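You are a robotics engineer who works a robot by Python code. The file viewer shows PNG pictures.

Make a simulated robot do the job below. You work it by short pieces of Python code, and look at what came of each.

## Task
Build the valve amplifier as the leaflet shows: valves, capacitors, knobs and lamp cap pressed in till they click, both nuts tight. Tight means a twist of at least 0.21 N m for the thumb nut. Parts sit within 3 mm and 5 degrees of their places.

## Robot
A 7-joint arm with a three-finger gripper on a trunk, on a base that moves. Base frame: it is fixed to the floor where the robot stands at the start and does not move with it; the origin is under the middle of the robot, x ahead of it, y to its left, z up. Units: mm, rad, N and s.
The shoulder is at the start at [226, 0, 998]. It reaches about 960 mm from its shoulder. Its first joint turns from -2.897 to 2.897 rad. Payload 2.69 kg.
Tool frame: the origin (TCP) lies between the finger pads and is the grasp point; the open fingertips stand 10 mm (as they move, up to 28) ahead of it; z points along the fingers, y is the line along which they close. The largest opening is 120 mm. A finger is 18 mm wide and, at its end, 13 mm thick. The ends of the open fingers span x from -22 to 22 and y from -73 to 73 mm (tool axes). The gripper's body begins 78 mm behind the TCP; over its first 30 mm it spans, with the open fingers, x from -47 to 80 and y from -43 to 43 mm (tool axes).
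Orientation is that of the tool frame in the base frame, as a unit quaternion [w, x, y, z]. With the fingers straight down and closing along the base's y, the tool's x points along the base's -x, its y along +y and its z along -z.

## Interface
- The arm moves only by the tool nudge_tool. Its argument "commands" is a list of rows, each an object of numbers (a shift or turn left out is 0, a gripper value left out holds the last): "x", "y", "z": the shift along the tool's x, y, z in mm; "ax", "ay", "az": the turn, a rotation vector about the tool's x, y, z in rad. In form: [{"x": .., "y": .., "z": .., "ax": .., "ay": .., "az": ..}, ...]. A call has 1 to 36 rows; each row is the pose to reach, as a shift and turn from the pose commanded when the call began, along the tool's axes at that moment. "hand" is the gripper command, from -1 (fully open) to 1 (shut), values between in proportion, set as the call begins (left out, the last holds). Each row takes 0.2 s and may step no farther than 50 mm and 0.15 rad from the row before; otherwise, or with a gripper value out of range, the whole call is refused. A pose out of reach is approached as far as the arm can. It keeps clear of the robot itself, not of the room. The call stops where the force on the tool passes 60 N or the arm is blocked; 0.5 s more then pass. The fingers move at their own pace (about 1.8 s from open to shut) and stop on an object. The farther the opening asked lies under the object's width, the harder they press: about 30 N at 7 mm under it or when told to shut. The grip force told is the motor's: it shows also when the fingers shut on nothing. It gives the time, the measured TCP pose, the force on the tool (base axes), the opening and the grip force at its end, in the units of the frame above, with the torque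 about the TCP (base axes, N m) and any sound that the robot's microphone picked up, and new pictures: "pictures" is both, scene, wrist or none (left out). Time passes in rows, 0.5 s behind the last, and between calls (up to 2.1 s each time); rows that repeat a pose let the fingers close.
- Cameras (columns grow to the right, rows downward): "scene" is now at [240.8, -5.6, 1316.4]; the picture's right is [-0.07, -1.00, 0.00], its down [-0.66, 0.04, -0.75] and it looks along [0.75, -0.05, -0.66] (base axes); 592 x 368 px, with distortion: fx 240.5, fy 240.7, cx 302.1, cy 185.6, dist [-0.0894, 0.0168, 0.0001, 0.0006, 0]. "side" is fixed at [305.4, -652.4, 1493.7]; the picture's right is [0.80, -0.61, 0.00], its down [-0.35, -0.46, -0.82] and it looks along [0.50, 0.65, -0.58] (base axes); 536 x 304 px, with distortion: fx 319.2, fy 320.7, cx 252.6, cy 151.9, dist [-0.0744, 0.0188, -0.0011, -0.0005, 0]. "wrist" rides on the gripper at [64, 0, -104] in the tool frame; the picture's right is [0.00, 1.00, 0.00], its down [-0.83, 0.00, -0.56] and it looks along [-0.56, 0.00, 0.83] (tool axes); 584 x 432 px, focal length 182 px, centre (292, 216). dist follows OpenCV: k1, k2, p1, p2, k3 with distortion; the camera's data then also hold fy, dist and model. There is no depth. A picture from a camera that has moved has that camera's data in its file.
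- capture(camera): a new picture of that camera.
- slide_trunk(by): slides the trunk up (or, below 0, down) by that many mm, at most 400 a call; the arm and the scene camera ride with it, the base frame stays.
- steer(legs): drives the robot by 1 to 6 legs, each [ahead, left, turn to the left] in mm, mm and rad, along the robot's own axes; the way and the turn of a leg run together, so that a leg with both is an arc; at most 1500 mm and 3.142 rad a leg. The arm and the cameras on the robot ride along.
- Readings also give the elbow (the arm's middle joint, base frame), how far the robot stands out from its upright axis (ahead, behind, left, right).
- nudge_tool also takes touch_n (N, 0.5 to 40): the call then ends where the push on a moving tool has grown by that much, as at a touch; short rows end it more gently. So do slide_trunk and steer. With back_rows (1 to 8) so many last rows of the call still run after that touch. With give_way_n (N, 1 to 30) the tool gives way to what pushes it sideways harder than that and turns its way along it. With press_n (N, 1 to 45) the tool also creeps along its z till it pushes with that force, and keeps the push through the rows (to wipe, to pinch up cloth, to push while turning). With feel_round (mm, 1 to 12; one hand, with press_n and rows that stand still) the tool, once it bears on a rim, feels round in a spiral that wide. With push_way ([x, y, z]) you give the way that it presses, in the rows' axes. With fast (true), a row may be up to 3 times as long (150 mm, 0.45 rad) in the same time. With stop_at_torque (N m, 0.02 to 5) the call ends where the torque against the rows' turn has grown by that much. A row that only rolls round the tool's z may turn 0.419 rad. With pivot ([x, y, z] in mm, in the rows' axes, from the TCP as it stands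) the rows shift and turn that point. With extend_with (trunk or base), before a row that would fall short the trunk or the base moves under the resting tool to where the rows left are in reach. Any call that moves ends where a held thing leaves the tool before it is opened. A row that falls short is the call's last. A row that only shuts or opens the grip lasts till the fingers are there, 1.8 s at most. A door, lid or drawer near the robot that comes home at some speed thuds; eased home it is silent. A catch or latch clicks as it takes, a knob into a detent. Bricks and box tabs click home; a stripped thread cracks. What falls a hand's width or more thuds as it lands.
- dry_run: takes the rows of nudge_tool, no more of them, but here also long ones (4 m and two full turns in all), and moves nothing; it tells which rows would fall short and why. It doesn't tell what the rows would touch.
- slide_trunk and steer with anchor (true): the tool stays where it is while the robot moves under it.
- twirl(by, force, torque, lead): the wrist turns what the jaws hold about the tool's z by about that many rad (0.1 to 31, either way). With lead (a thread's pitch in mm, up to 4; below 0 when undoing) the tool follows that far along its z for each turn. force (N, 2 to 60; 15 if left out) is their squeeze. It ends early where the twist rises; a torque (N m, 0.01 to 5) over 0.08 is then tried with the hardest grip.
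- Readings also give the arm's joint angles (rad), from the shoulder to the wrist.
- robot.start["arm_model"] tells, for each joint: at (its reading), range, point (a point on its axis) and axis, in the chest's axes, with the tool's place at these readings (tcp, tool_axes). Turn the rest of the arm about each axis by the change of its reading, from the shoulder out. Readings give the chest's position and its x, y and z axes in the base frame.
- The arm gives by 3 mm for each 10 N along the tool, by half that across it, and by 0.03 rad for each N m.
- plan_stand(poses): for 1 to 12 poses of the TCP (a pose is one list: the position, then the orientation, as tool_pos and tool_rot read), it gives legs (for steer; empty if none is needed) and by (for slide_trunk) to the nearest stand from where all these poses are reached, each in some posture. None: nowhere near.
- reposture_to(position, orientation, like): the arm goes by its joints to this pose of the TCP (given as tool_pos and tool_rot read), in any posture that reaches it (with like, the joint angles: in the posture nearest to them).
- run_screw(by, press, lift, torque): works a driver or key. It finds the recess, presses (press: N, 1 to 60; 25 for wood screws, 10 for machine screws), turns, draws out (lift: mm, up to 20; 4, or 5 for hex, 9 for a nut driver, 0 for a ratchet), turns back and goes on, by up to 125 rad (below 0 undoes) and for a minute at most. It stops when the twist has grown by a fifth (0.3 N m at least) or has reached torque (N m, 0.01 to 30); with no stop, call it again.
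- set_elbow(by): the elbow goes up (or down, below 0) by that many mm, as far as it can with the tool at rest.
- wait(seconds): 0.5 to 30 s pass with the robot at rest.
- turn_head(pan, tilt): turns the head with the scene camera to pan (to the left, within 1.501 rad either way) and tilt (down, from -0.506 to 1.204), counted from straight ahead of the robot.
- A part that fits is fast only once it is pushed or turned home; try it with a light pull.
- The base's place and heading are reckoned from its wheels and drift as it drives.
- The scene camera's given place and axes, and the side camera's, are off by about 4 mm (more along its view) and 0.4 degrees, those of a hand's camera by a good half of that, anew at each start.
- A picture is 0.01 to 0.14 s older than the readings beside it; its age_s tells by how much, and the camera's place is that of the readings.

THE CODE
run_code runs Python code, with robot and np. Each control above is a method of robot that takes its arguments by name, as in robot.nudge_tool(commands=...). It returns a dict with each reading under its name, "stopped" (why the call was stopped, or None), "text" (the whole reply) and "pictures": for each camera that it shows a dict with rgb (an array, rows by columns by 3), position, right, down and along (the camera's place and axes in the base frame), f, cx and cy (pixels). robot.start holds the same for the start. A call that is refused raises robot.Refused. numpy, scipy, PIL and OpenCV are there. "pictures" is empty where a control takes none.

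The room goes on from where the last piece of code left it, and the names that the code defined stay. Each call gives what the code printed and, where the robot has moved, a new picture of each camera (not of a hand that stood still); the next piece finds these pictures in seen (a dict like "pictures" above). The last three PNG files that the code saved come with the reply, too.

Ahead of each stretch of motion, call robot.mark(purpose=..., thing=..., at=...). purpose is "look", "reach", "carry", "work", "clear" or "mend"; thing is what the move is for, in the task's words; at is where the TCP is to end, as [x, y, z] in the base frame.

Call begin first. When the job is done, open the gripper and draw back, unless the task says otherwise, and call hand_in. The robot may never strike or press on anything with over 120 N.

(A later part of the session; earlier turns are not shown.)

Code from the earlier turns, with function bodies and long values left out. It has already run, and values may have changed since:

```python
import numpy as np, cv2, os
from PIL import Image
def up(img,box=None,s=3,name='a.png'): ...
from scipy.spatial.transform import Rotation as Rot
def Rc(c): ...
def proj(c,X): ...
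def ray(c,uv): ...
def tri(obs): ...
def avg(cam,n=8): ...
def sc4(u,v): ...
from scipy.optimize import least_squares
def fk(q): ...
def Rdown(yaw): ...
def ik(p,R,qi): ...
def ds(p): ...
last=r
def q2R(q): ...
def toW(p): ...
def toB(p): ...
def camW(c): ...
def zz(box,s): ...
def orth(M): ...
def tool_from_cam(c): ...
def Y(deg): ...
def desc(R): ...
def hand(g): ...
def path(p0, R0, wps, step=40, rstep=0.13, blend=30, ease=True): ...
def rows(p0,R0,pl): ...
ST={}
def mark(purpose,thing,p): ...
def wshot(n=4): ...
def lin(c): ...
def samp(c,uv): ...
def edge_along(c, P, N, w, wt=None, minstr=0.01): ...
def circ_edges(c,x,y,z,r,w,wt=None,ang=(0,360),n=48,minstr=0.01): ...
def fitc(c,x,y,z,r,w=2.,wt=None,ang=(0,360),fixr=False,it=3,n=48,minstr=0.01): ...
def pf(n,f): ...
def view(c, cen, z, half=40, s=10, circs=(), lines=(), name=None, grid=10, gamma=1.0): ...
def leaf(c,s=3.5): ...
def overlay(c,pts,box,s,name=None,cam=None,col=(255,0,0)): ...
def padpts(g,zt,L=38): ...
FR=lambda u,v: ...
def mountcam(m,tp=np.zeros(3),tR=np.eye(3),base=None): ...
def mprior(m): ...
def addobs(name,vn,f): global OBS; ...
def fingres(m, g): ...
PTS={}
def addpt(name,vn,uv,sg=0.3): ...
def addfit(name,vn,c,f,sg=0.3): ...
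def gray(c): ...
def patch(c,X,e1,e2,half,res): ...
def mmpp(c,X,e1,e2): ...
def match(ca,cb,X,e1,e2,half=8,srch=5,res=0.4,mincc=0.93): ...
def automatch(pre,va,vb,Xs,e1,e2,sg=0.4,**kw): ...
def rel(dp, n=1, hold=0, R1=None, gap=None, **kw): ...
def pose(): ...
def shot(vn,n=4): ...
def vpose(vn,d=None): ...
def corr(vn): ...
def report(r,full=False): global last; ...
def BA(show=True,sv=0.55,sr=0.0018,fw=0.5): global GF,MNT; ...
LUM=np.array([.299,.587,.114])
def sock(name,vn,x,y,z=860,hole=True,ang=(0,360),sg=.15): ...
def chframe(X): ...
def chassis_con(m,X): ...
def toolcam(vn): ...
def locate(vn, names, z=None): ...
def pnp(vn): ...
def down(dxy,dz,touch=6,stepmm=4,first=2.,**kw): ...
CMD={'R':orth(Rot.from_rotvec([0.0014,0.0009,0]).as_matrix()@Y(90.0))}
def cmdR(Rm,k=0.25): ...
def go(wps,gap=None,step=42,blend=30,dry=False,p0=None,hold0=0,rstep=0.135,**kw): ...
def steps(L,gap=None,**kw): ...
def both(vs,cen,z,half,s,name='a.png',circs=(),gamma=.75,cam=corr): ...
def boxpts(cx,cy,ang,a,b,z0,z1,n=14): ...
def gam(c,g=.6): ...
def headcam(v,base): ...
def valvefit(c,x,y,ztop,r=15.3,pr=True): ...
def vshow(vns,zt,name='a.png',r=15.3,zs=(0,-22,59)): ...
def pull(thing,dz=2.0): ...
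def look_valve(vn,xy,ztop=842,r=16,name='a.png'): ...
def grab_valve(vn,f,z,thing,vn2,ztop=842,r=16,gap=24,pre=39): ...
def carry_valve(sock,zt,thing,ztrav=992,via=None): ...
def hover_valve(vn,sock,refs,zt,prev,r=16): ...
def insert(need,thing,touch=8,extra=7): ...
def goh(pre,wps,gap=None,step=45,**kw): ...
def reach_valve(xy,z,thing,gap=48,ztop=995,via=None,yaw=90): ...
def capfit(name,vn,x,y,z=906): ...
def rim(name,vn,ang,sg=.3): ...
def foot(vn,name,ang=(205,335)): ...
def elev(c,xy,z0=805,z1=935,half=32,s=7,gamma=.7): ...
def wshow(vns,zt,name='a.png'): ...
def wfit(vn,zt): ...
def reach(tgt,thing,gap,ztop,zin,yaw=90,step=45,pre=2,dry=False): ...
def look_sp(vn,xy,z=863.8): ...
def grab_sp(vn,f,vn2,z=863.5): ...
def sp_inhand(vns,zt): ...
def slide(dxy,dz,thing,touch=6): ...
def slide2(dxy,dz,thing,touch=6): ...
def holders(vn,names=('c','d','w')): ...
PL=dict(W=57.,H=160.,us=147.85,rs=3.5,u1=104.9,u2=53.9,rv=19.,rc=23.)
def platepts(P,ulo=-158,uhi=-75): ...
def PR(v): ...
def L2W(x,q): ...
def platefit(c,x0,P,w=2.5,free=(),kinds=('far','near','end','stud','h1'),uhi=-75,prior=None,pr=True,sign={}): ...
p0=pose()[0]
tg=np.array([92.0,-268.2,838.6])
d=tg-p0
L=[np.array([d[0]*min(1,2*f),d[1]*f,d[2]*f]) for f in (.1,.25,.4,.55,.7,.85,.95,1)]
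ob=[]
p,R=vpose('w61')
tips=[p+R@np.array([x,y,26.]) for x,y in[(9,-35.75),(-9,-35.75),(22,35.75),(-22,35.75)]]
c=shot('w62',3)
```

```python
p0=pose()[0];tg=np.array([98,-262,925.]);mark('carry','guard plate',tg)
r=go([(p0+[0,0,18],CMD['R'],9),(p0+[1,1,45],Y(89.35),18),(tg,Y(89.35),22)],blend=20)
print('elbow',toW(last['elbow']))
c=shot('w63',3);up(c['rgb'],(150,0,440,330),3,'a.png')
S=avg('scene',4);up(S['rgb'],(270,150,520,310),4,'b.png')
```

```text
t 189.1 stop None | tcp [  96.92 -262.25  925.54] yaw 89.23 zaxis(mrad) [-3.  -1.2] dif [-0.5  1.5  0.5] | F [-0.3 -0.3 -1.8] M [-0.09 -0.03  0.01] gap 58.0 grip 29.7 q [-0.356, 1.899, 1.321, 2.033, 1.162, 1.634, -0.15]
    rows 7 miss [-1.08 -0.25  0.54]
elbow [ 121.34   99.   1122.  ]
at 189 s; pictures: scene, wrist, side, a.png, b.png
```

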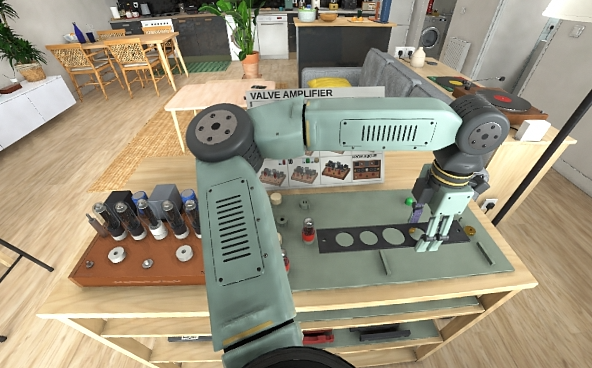

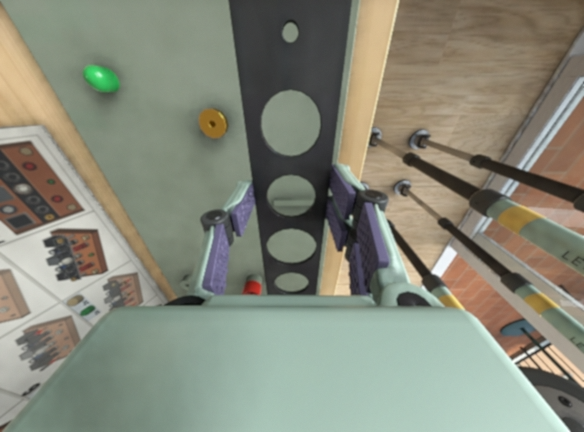

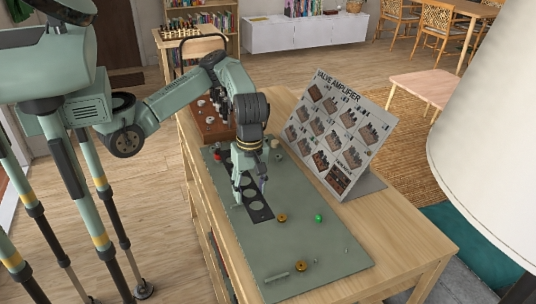

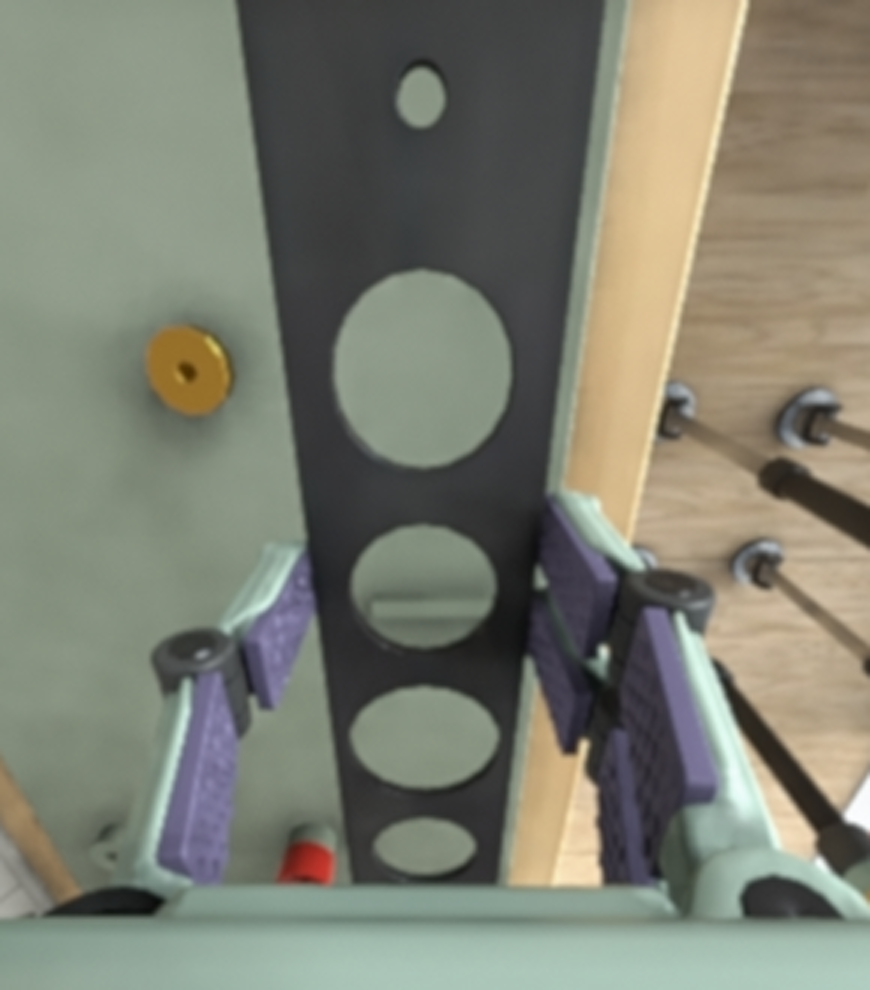

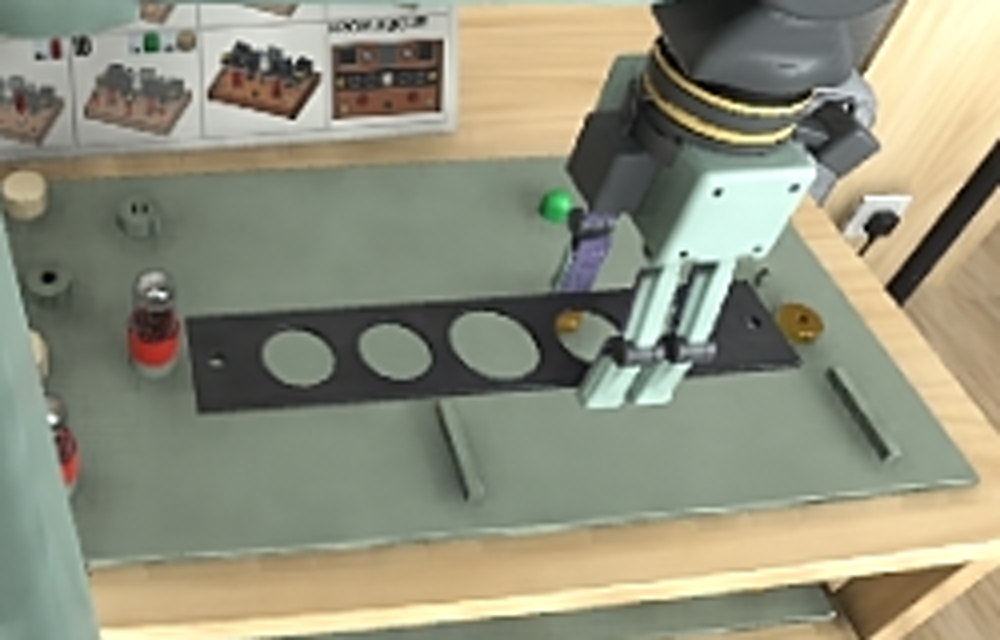

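```python
def platefit2(c,x0,P,free=(),prior=(5,5,3,.05,.03,.02),w=2.5,holes=(('us','rs',-1),('u1','rv',-1),('u2','rv',-1),(None,'rc',1),('u2','rv',1)),uedge=((-156,-85),(-25,60)),wt=None,pr=True,show=None):
    x=np.array(x0,float);P=dict(P);wt=LUM if wt is None else wt
    for it in range(3):
        A=PR(x[3:6]);obs=[]
        def add(k,q,n):
            e=edge_along(c,L2W(x,np.array(q)),[n[0]*A[:,0]+n[1]*A[:,1]],w if it==0 else 1.8,wt,minstr=.01)
            if len(e): obs.append((k,e[0]))
        for lo,hi in uedge:
            for u in np.arange(lo,hi,4.): add(-1,[u,P['W']/2],[0,1]);add(-2,[u,-P['W']/2],[0,-1])
        for k,(un,rn,sg) in enumerate(holes):
            u0=sg*P[un] if un else 0
            for a in np.radians(np.arange(0,360,12)):
                n=np.array([np.cos(a),np.sin(a)]);add(k,np.array([u0,0])+P[rn]*n,-n)
        K=np.array([o[0] for o in obs]);U=np.array([o[1] for o in obs]);V=ray(c,U)
        def res(y):
            xx=y[:6];Q=dict(P);Q.update(zip(free,y[6:]));A=PR(xx[3:6]);uv=[]
            for dn in(0,-Q['t']):
                t=((xx[:3]+dn*A[:,2]-c['position'])@A[:,2])/(V@A[:,2]);X=c['position']+V*t[:,None]-xx[:3];uv.append((X@A[:,0],X@A[:,1]))
            r=np.zeros(len(K));r[K==-1]=(uv[0][1]-Q['W']/2)[K==-1];r[K==-2]=(-uv[0][1]-Q['W']/2)[K==-2];r[K<0]-=Q['b']
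            for k,(un,rn,sg) in enumerate(holes):
                u0=sg*Q[un] if un else 0
                r[K==k]=(np.maximum(np.hypot(uv[0][0]-u0,uv[0][1]),np.hypot(uv[1][0]-u0,uv[1][1]))-Q[rn])[K==k]
            return np.r_[r/.15,(xx-x0)/np.array(prior)]
        s=least_squares(res,np.r_[x,[P[k] for k in free]],loss='cauchy',x_scale='jac');x=s.x[:6];P.update(zip(free,s.x[6:]))
    r=s.fun[:-6]*.15
    if pr: print('plate',x[:3].round(2),'ang deg',np.degrees(x[3:]).round(2),{k:float(round(P[k],2)) for k in free},{int(k):(int((K==k).sum()),float(round(np.median(r[K==k]),2)),float(round(r[K==k].std(),2))) for k in np.unique(K)})
    if show:
        im=cv2.resize(c['rgb'][0:300,210:370],None,fx=4,fy=4,interpolation=cv2.INTER_CUBIC)
        for uv in U: cv2.circle(im,(int((uv[0]-210+.5)*4),int((uv[1]+.5)*4)),2,(255,0,0),-1)
        Image.fromarray(im).save(show)
    return x,P
PL.update(W=58.,t=3.,b=0.,rs=3.7)
tc=toolcam('w63');x0=np.array([0,56,-21.6,0,0,0.])
xa,Pa=platefit2(tc,x0,PL,free=('W','rs','rv','rc','t'),show='a.png')
xb,Pb=platefit2(tc,xa,Pa,free=('rs','rv','rc','t','us','u1','b'))
xc,Pc=platefit2(tc,xa,dict(Pa,W=58),free=('rs','rv','rc','t','us','u1','u2'))
print(L2W(xa,np.array([[-147.85,0],[147.85,0]])))
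```

```text
plate [ -0.09  57.02 -21.23] ang deg [ 0.3  -0.07 -0.27] {'W': 57.33, 'rs': 3.92, 'rv': 19.08, 'rc': 23.71, 't': 2.47} {-2: (40, 0.0, 0.13), -1: (40, 0.0, 0.1), 0: (30, -0.01, 0.11), 1: (30, -0.22, 0.16), 2: (30, 0.09, 0.49), 3: (22, 0.01, 0.19), 4: (22, 0.07, 1.0)}
plate [ -0.07  55.57 -20.24] ang deg [ 0.28 -0.34 -0.11] {'rs': 3.78, 'rv': 18.55, 'rc': 23.21, 't': 1.45, 'us': 145.91, 'u1': 103.95, 'b': -0.29} {-2: (40, 0.01, 0.08), -1: (40, 0.0, 0.08), 0: (30, -0.02, 0.13), 1: (30, -0.02, 0.1), 2: (30, -0.06, 0.22), 3: (29, -0.01, 0.2), 4: (25, 0.16, 0.24)}
plate [ -0.06  58.18 -22.98] ang deg [ 0.29 -0.34 -0.15] {'rs': 3.86, 'rv': 18.94, 'rc': 23.7, 't': 1.41, 'us': 149.06, 'u1': 106.2, 'u2': 55.06} {-2: (40, -0.0, 0.08), -1: (40, 0.02, 0.08), 0: (30, -0.01, 0.13), 1: (30, -0.02, 0.1), 2: (30, -0.07, 0.23), 3: (29, -0.01, 0.21), 4: (25, 0.15, 0.23)}
[[  0.68 -90.83 -21.04]
 [ -0.86 204.86 -21.41]]
at 189 s; pictures: a.png
```

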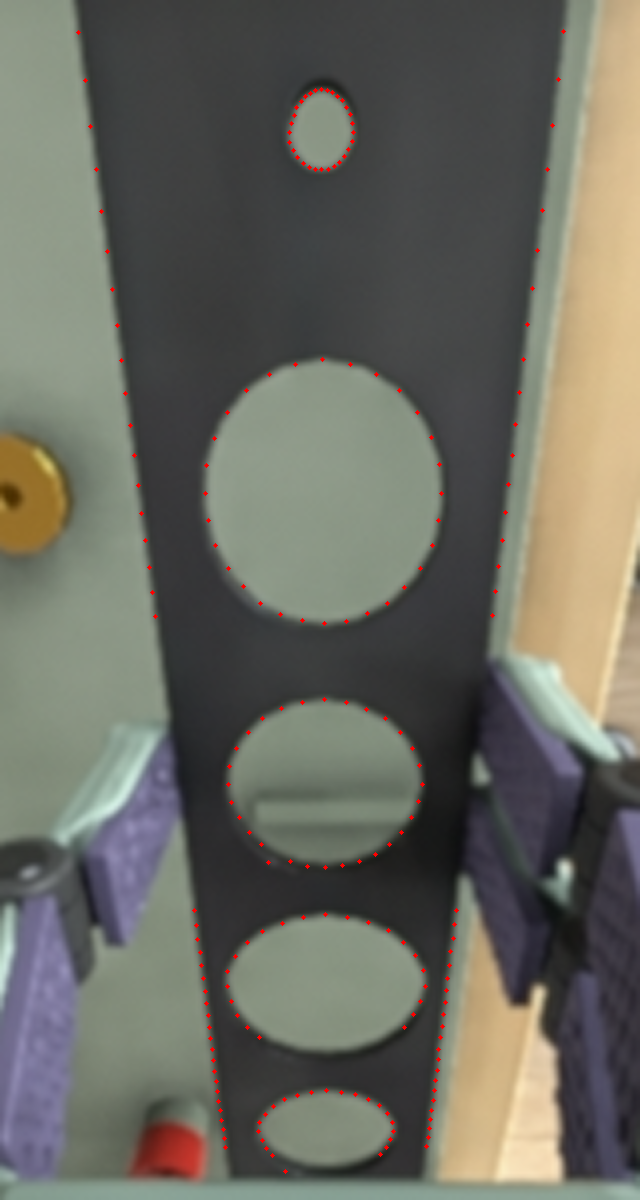

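```python
PL.update(W=57.6,t=1.8,rs=3.85,rv=19.0,rc=23.6)
XH=np.array([-0.07,57.0,-21.5,np.radians(.29),np.radians(-.2),0])
sR,sL=PTS['studR'],PTS['studL'];yawT=-np.arctan2(sL[0]-sR[0],sL[1]-sR[1]);cenT=(sR+sL)/2
def plate_tool(z,XH):
    Q=PR([yawT,0,0])@PR(XH[3:]).T
    return np.array([cenT[0],cenT[1],z])-Q@XH[:3],Q@Y(90)
tg,RT=plate_tool(974,XH);print(tg,desc(RT))
p0=pose()[0]
wp=[([112,-235,985],RT,30),([150,-110,1006],RT),([181,200,1006],RT),([tg[0],tg[1]-8,1004],RT,30),(tg,RT,15)]
go(wp,dry=True)
mark('carry','guard plate',tg)
r=go(wp,step=42)
print('elbow',toW(last['elbow']))
c=shot('w64',4);up(c['rgb'],(130,0,450,330),3,'a.png')
S=avg('scene',4);up(S['rgb'],(50,130,270,300),5,'b.png')
```

```text
[182.06 274.23 995.3 ] yaw 89.06 zaxis(mrad) [0.1 3.5]
18 every row is in reach
t 193.1 stop None | tcp [180.38 275.41 994.72] yaw 89.25 zaxis(mrad) [0.1 4.1] dif [-0.8  1.   1. ] | F [-0.5  0.2 -0.9] M [-0.07  0.02  0.03] gap 58.0 grip 30.0 q [-1.515, 1.869, 1.213, 1.726, 1.208, 1.861, 1.265]
    rows 18 miss [-1.68  1.17 -0.58]
elbow [-153.    350.94 1114.3 ]
at 193 s; pictures: scene, wrist, side, a.png, b.png
```

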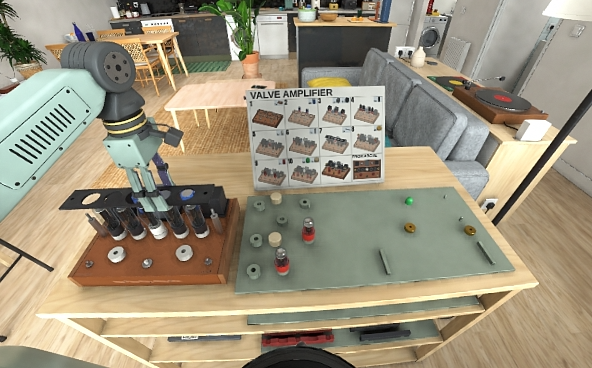

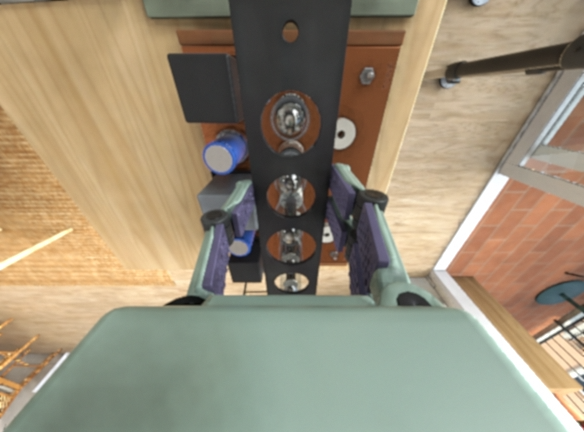

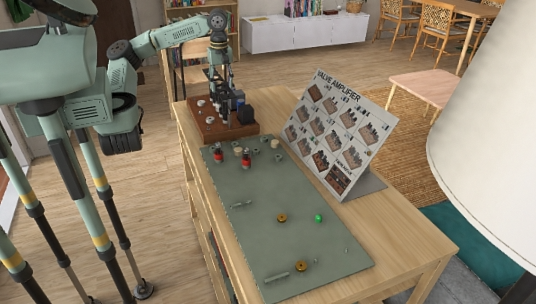

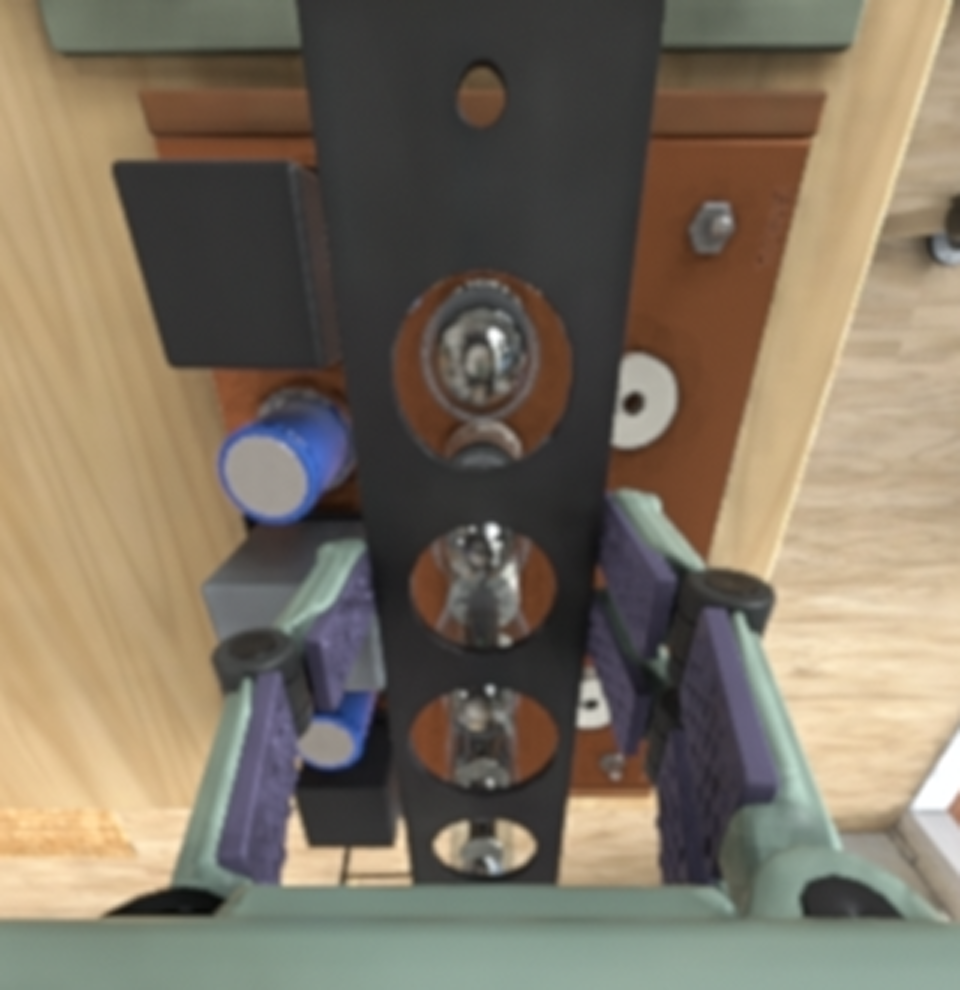

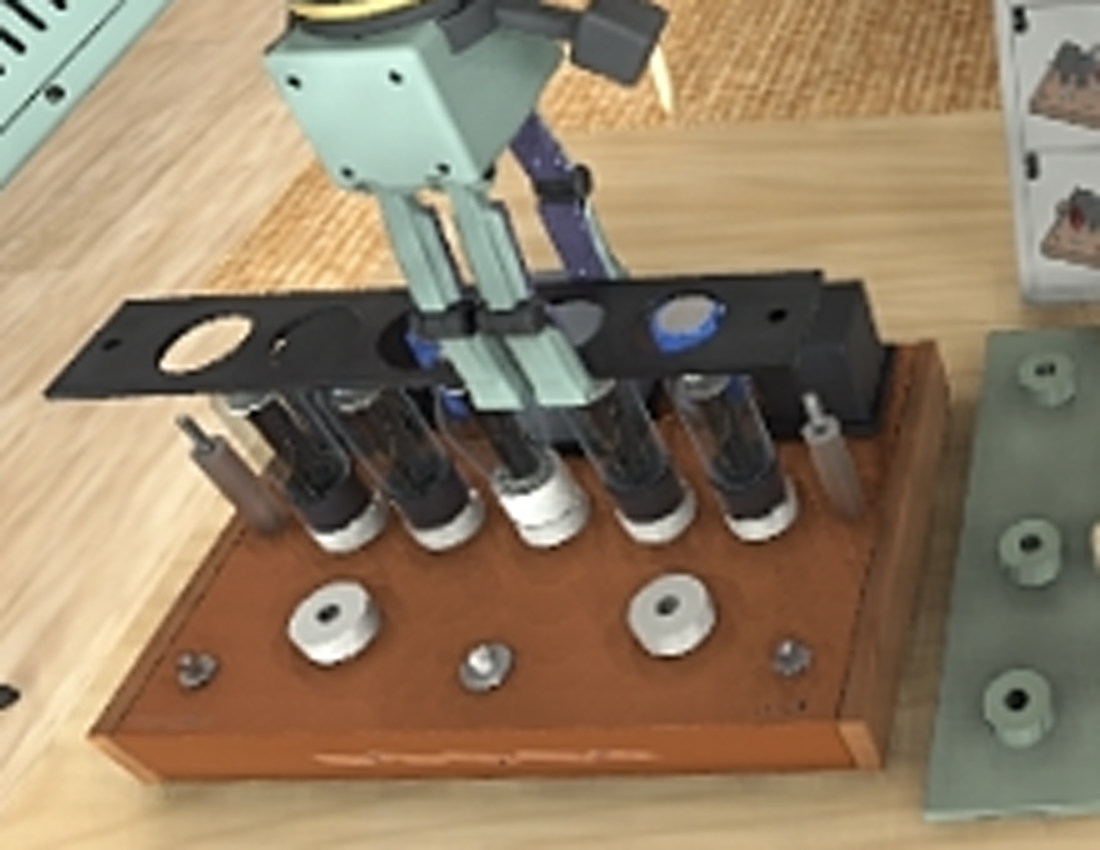

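```python
capfit('capR','w64',*PTS['capR'][:2]);
try: capfit('capL','w64',*PTS['capL'][:2])
except Exception as e: print(e)
p,R=locate('w64',['r2','r1'])
def platepose(vn,XH):
    p,R=vpose(vn);Q=R@Y(90).T;E=p+L2W(XH,np.array([[-147.85,0],[147.85,0]]))@Q.T
    print('holes',E.round(2).tolist(),'need R',(sR-E[0]).round(2),'need L',(sL-E[1]).round(2));return E
E=platepose('w64',XH)
both(['w64'],(185,290),857.65,(140,110),4,circs=[(*PTS[n],4.3) for n in('r1','r2','s5','s4')]+[(*PTS[n],14.2) for n in('capR','capL')])
x,P=platefit2(toolcam('w64'),XH,PL,holes=(('us','rs',-1),('u1','rv',-1)),uedge=((-156,-85),),prior=(5,5,.2,.05,.002,.002),wt=(1,0,0),show='b.png')
```

```text
capR@w64 (257.27 267.36 906.0) r 13.89 n 48 rms 0.13
capL@w64 (258.84 395.84 906.0) r 13.43 n 43 rms 0.17
reject r1 (120.73 413.21 857.6) r 3.19 n 24 rms 0.06
w64 ['r2', 'capR', 'capL'] tcp [181.23 274.62 994.86] yaw 89.24 zaxis(mrad) [0.4 3.2] dv [ 0.9 -0.8  0.1] res px 0.11
holes [[180.71, 183.84, 973.58], [183.16, 479.53, 973.5]] need R [  0.54  -0.39 -48.58] need L [  1.44  -0.38 -48.5 ]
plate [  0.14  57.07 -21.49] ang deg [ 0.23 -0.2  -0.  ] {} {-2: (18, 0.02, 0.06), -1: (18, 0.05, 0.39), 0: (30, -0.05, 0.15), 1: (30, 0.01, 0.47)}
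at 193 s; pictures: a.png, b.png
```

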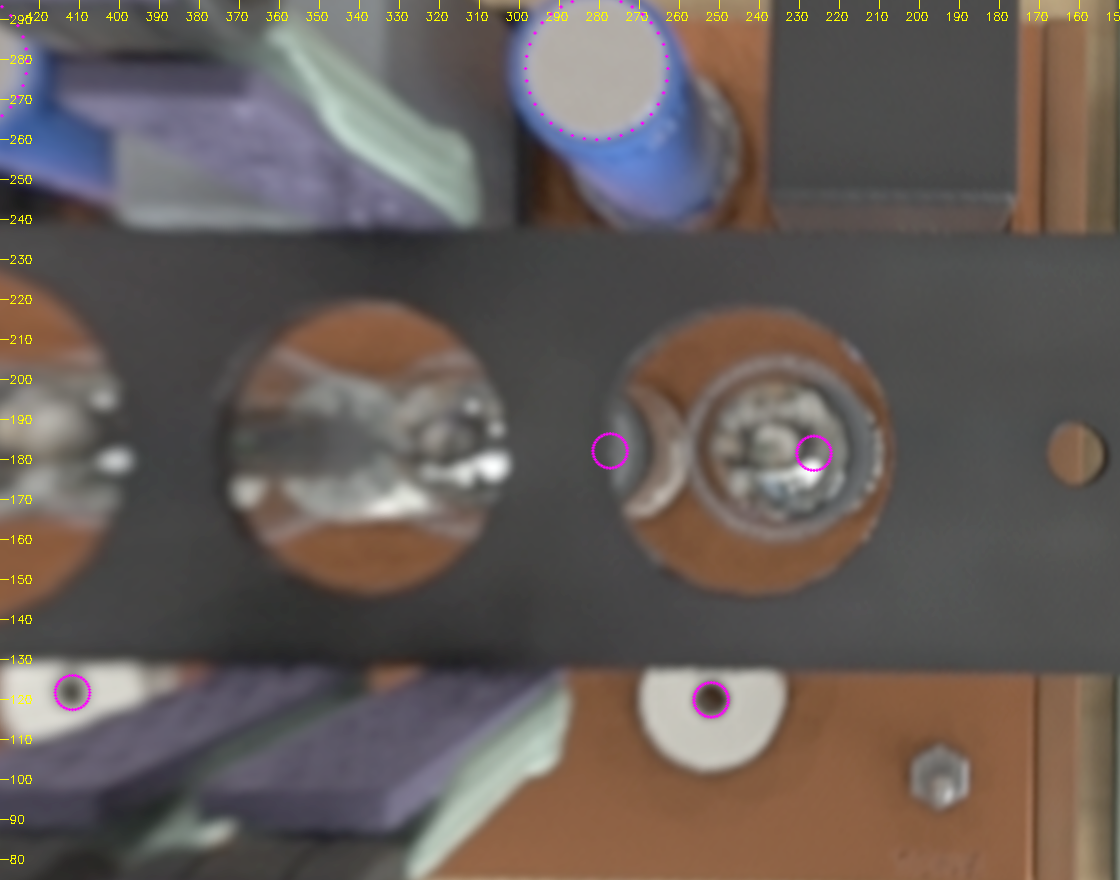

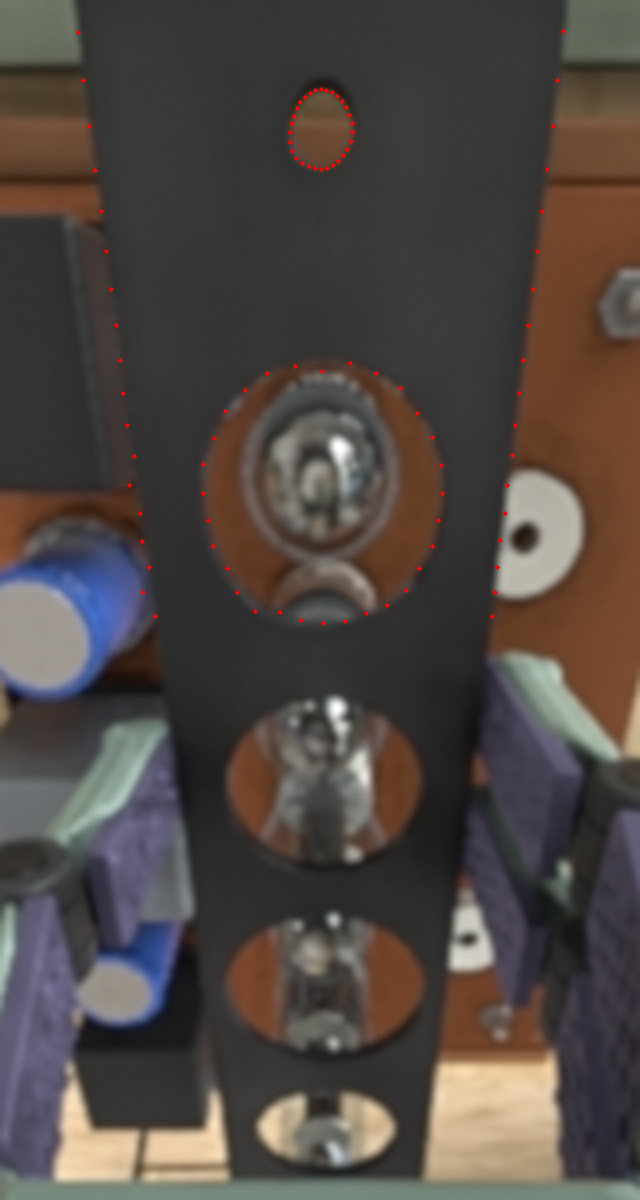

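```python
def adjust(vn,XH,z,zs,yawc=True,**kw):
    p,R=vpose(vn);tg,RT=plate_tool(z,XH);d=tg-p;dr=Rot.from_matrix(RT@R.T).as_rotvec();print('d',d,'dr mrad',dr*1000)
    if not yawc: dr*=0
    p0=pose()[0];R0=CMD['R'];R1=Rot.from_rotvec(dr).as_matrix()@R0
    pl=[(p0+[d[0],d[1],d[2]*f],R1) for f in zs]
    r=robot.nudge_tool(commands=rows(p0,R0,pl),**kw);report(r);CMD['R']=R1;cmdR(ST['R'],.1);print('   moved',ST['p']-p0);return r
mark('carry','guard plate',plate_tool(931.5,XH)[0])
r=adjust('w64',XH,931.5,np.r_[.04,np.linspace(.12,.96,8),1],touch_n=4)
c=shot('w65',4);up(c['rgb'],(130,0,450,330),3,'a.png')
S=avg('scene',8);up(S['rgb'],(50,130,270,300),5,'b.png')
```

```text
d [  0.83  -0.39 -42.06] dr mrad [ 0.3   0.4  -3.05]
t 195.4 stop None | tcp [182.54 273.76 952.49] yaw 89.20 zaxis(mrad) [0.1 4.4] dif [ 1.2 -0.3 -0.2] | F [-0.2 -0.7 -2.4] M [-0.08 -0.    0.01] gap 58.0 grip 29.8 q [-1.529, 1.824, 1.276, 1.791, 1.253, 1.792, 1.25]
   moved [  2.16  -1.65 -42.23]
at 195 s; pictures: scene, wrist, side, a.png, b.png
```

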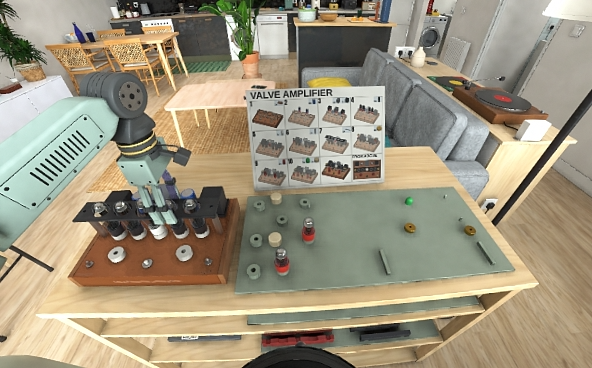

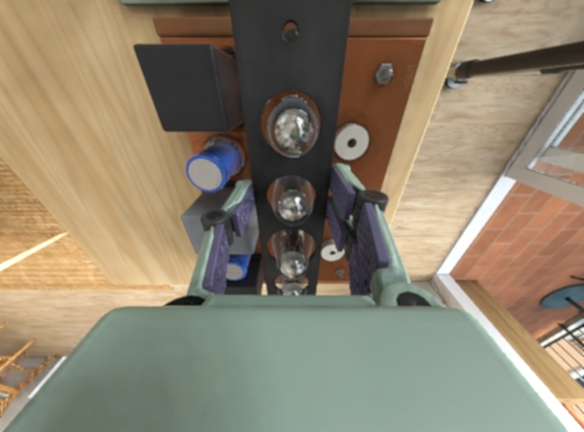

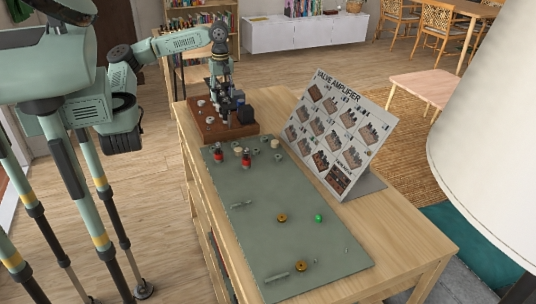

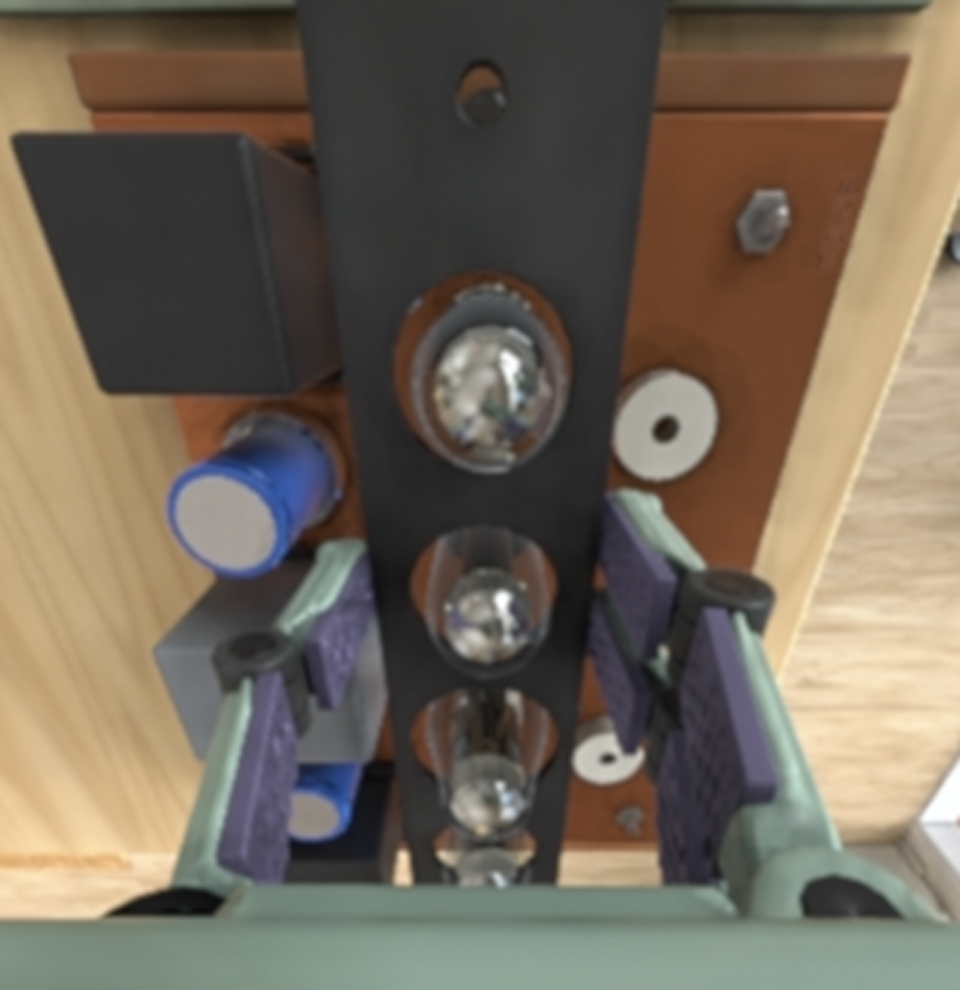

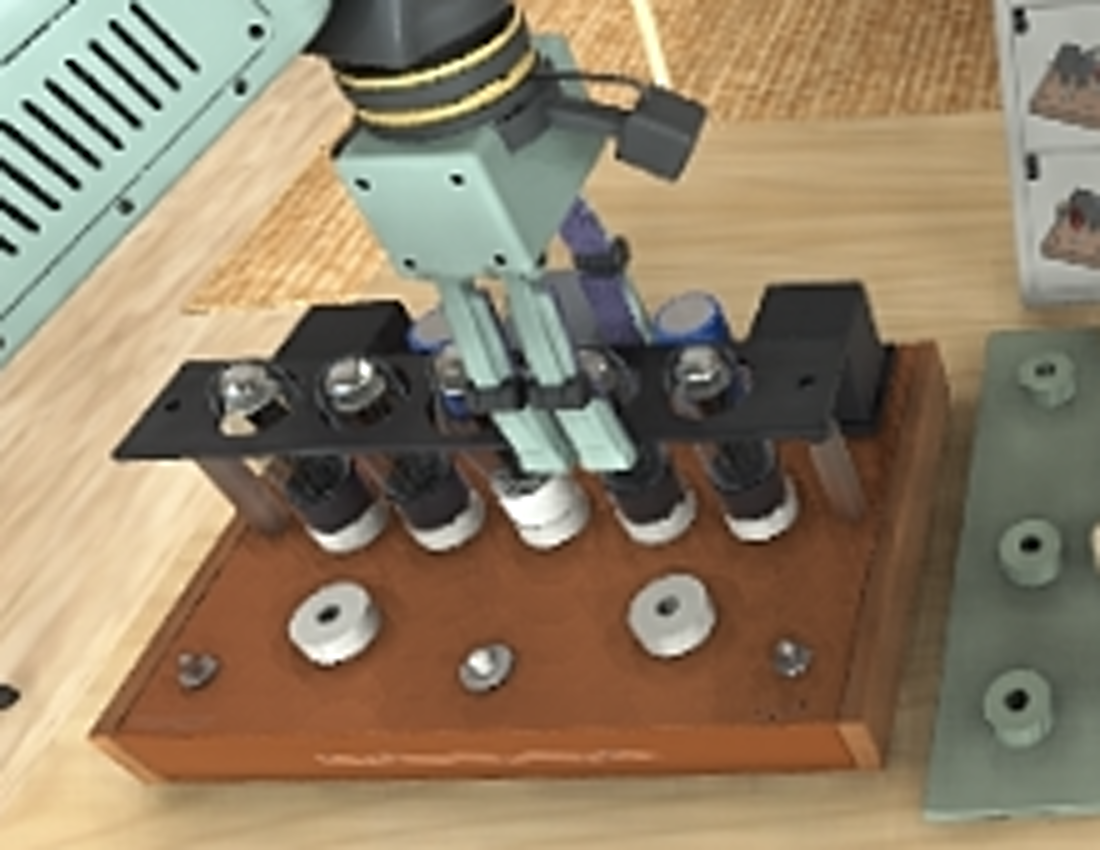

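```python
capfit('capR','w65',*PTS['capR'][:2])
def hole(name,vn,r=None):
    c=corr(vn);P_=PTS[name];f=fitc(c,*P_,4,3.2,LUM,n=24);f=fitc(c,f['x'],f['y'],P_[2],f['r'],1.5,LUM,n=24);addfit(name,vn,c,f,.15)
pnp('w65');hole('r2','w65');hole('r1','w65');pnp('w65')
E=platepose('w65',XH)
c=corr('w65')
a=view(c,sR[:2],925,10,30,[(*sR,3),(*E[0],3.85)],gamma=.5,grid=2)
b=view(c,sR[:2],925,10,30,gamma=.45,grid=2)
Image.fromarray(np.hstack([a,b])).save('a.png')
both(['w65'],(185,350),940,(150,40),5,name='b.png',circs=[(*PTS[n][:2],940,15) for n in('s1','s2','s4','s5')]+[(*PTS['s3'][:2],935,20)])
```

```text
capR@w65 (257.25 266.64 906.0) r 13.97 n 48 rms 0.11
w65 ['capR'] tcp [183.41 273.59 952.86] yaw 89.20 zaxis(mrad) [0.5 4.3] dv [ 0.9 -0.2  0.4] res px 0.07
r2@w65 (120.28 252.35 857.6) r 4.34 n 24 rms 0.06
r1@w65 (122.17 412.40 857.6) r 3.41 n 24 rms 0.05
w65 ['r2', 'r1', 'capR'] tcp [183.23 273.52 952.96] yaw 89.24 zaxis(mrad) [0.5 3.1] dv [ 0.7 -0.2  0.5] res px 0.21
holes [[182.71, 182.74, 931.69], [185.14, 478.43, 931.57]] need R [-1.46  0.71 -6.69] need L [-0.54  0.72 -6.57]
at 195 s; pictures: a.png, b.png
```

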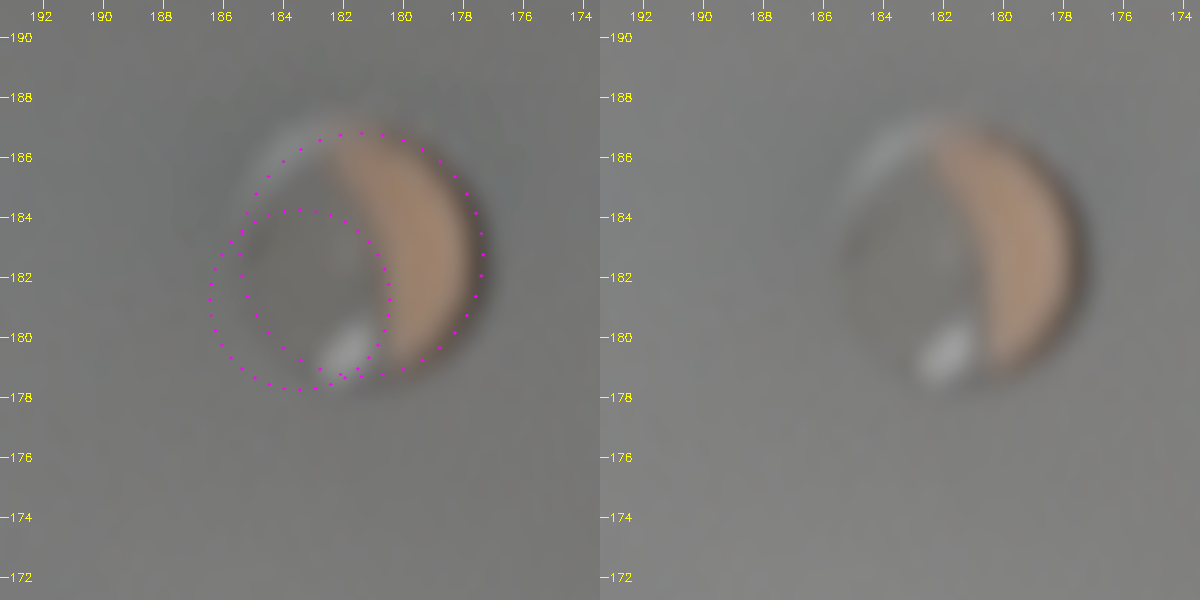

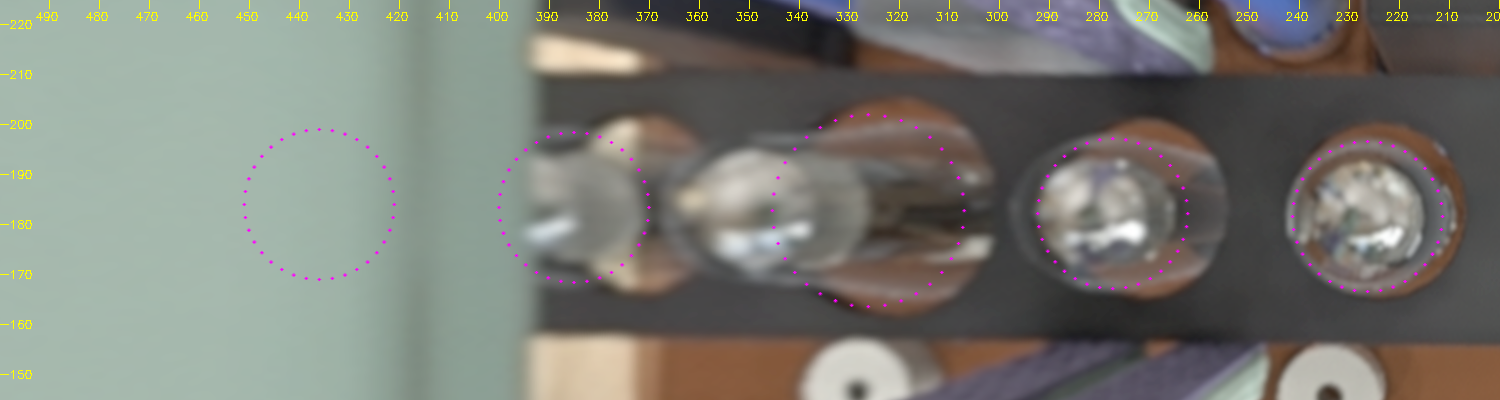

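```python
mark('carry','guard plate',plate_tool(914,XH)[0])
r=adjust('w65',XH,914,[.05,.15,.3,.45,.6,.8,1],touch_n=3)
c=shot('w66',4);up(c['rgb'],(130,0,450,330),3,'a.png')
S=avg('scene',8);up(S['rgb'],(50,130,270,300),5,'b.png')
capfit('capR','w66',*PTS['capR'][:2]);pnp('w66');hole('r2','w66');hole('r1','w66');pnp('w66')
E=platepose('w66',XH);c=corr('w66')
a=view(c,sR[:2],925,10,30,[(*sR,3),(*E[0],3.85)],gamma=.5,grid=2)
b=view(c,sR[:2],925,10,30,gamma=.45,grid=2)
Image.fromarray(np.hstack([a,b])).save('c.png')
```

```text
d [ -1.17   0.71 -17.66] dr mrad [ 0.41  0.46 -3.13]
t 197.2 stop None | tcp [181.79 274.96 934.35] yaw 88.76 zaxis(mrad) [-0.8 -0.8] dif [ 0.   0.7 -0.1] | F [-0.4 -0.8 -1.4] M [-0.06  0.01  0.11] gap 58.0 grip 30.3 q [-1.55, 1.841, 1.335, 1.817, 1.248, 1.724, 1.269]
   moved [ -0.75   1.2  -18.14]
capR@w66 (257.66 266.45 906.0) r 14.06 n 48 rms 0.13
w66 ['capR'] tcp [182.34 274.99 934.69] yaw 88.76 zaxis(mrad) [-0.5 -0.8] dv [0.6 0.  0.3] res px 0.04
r2@w66 (119.73 252.21 857.6) r 4.44 n 24 rms 0.07
r1@w66 (121.86 412.29 857.6) r 3.63 n 24 rms 0.06
w66 ['r2', 'r1', 'capR'] tcp [182.48 275.08 934.38] yaw 88.82 zaxis(mrad) [-0.5 -0.8] dv [0.7 0.1 0. ] res px 0.09
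holes [[181.28, 184.22, 913.47], [185.88, 479.88, 912.19]] need R [-0.03 -0.77 11.53] need L [-1.28 -0.73 12.81]
at 197 s; pictures: scene, wrist, side, a.png, b.png, c.png
```

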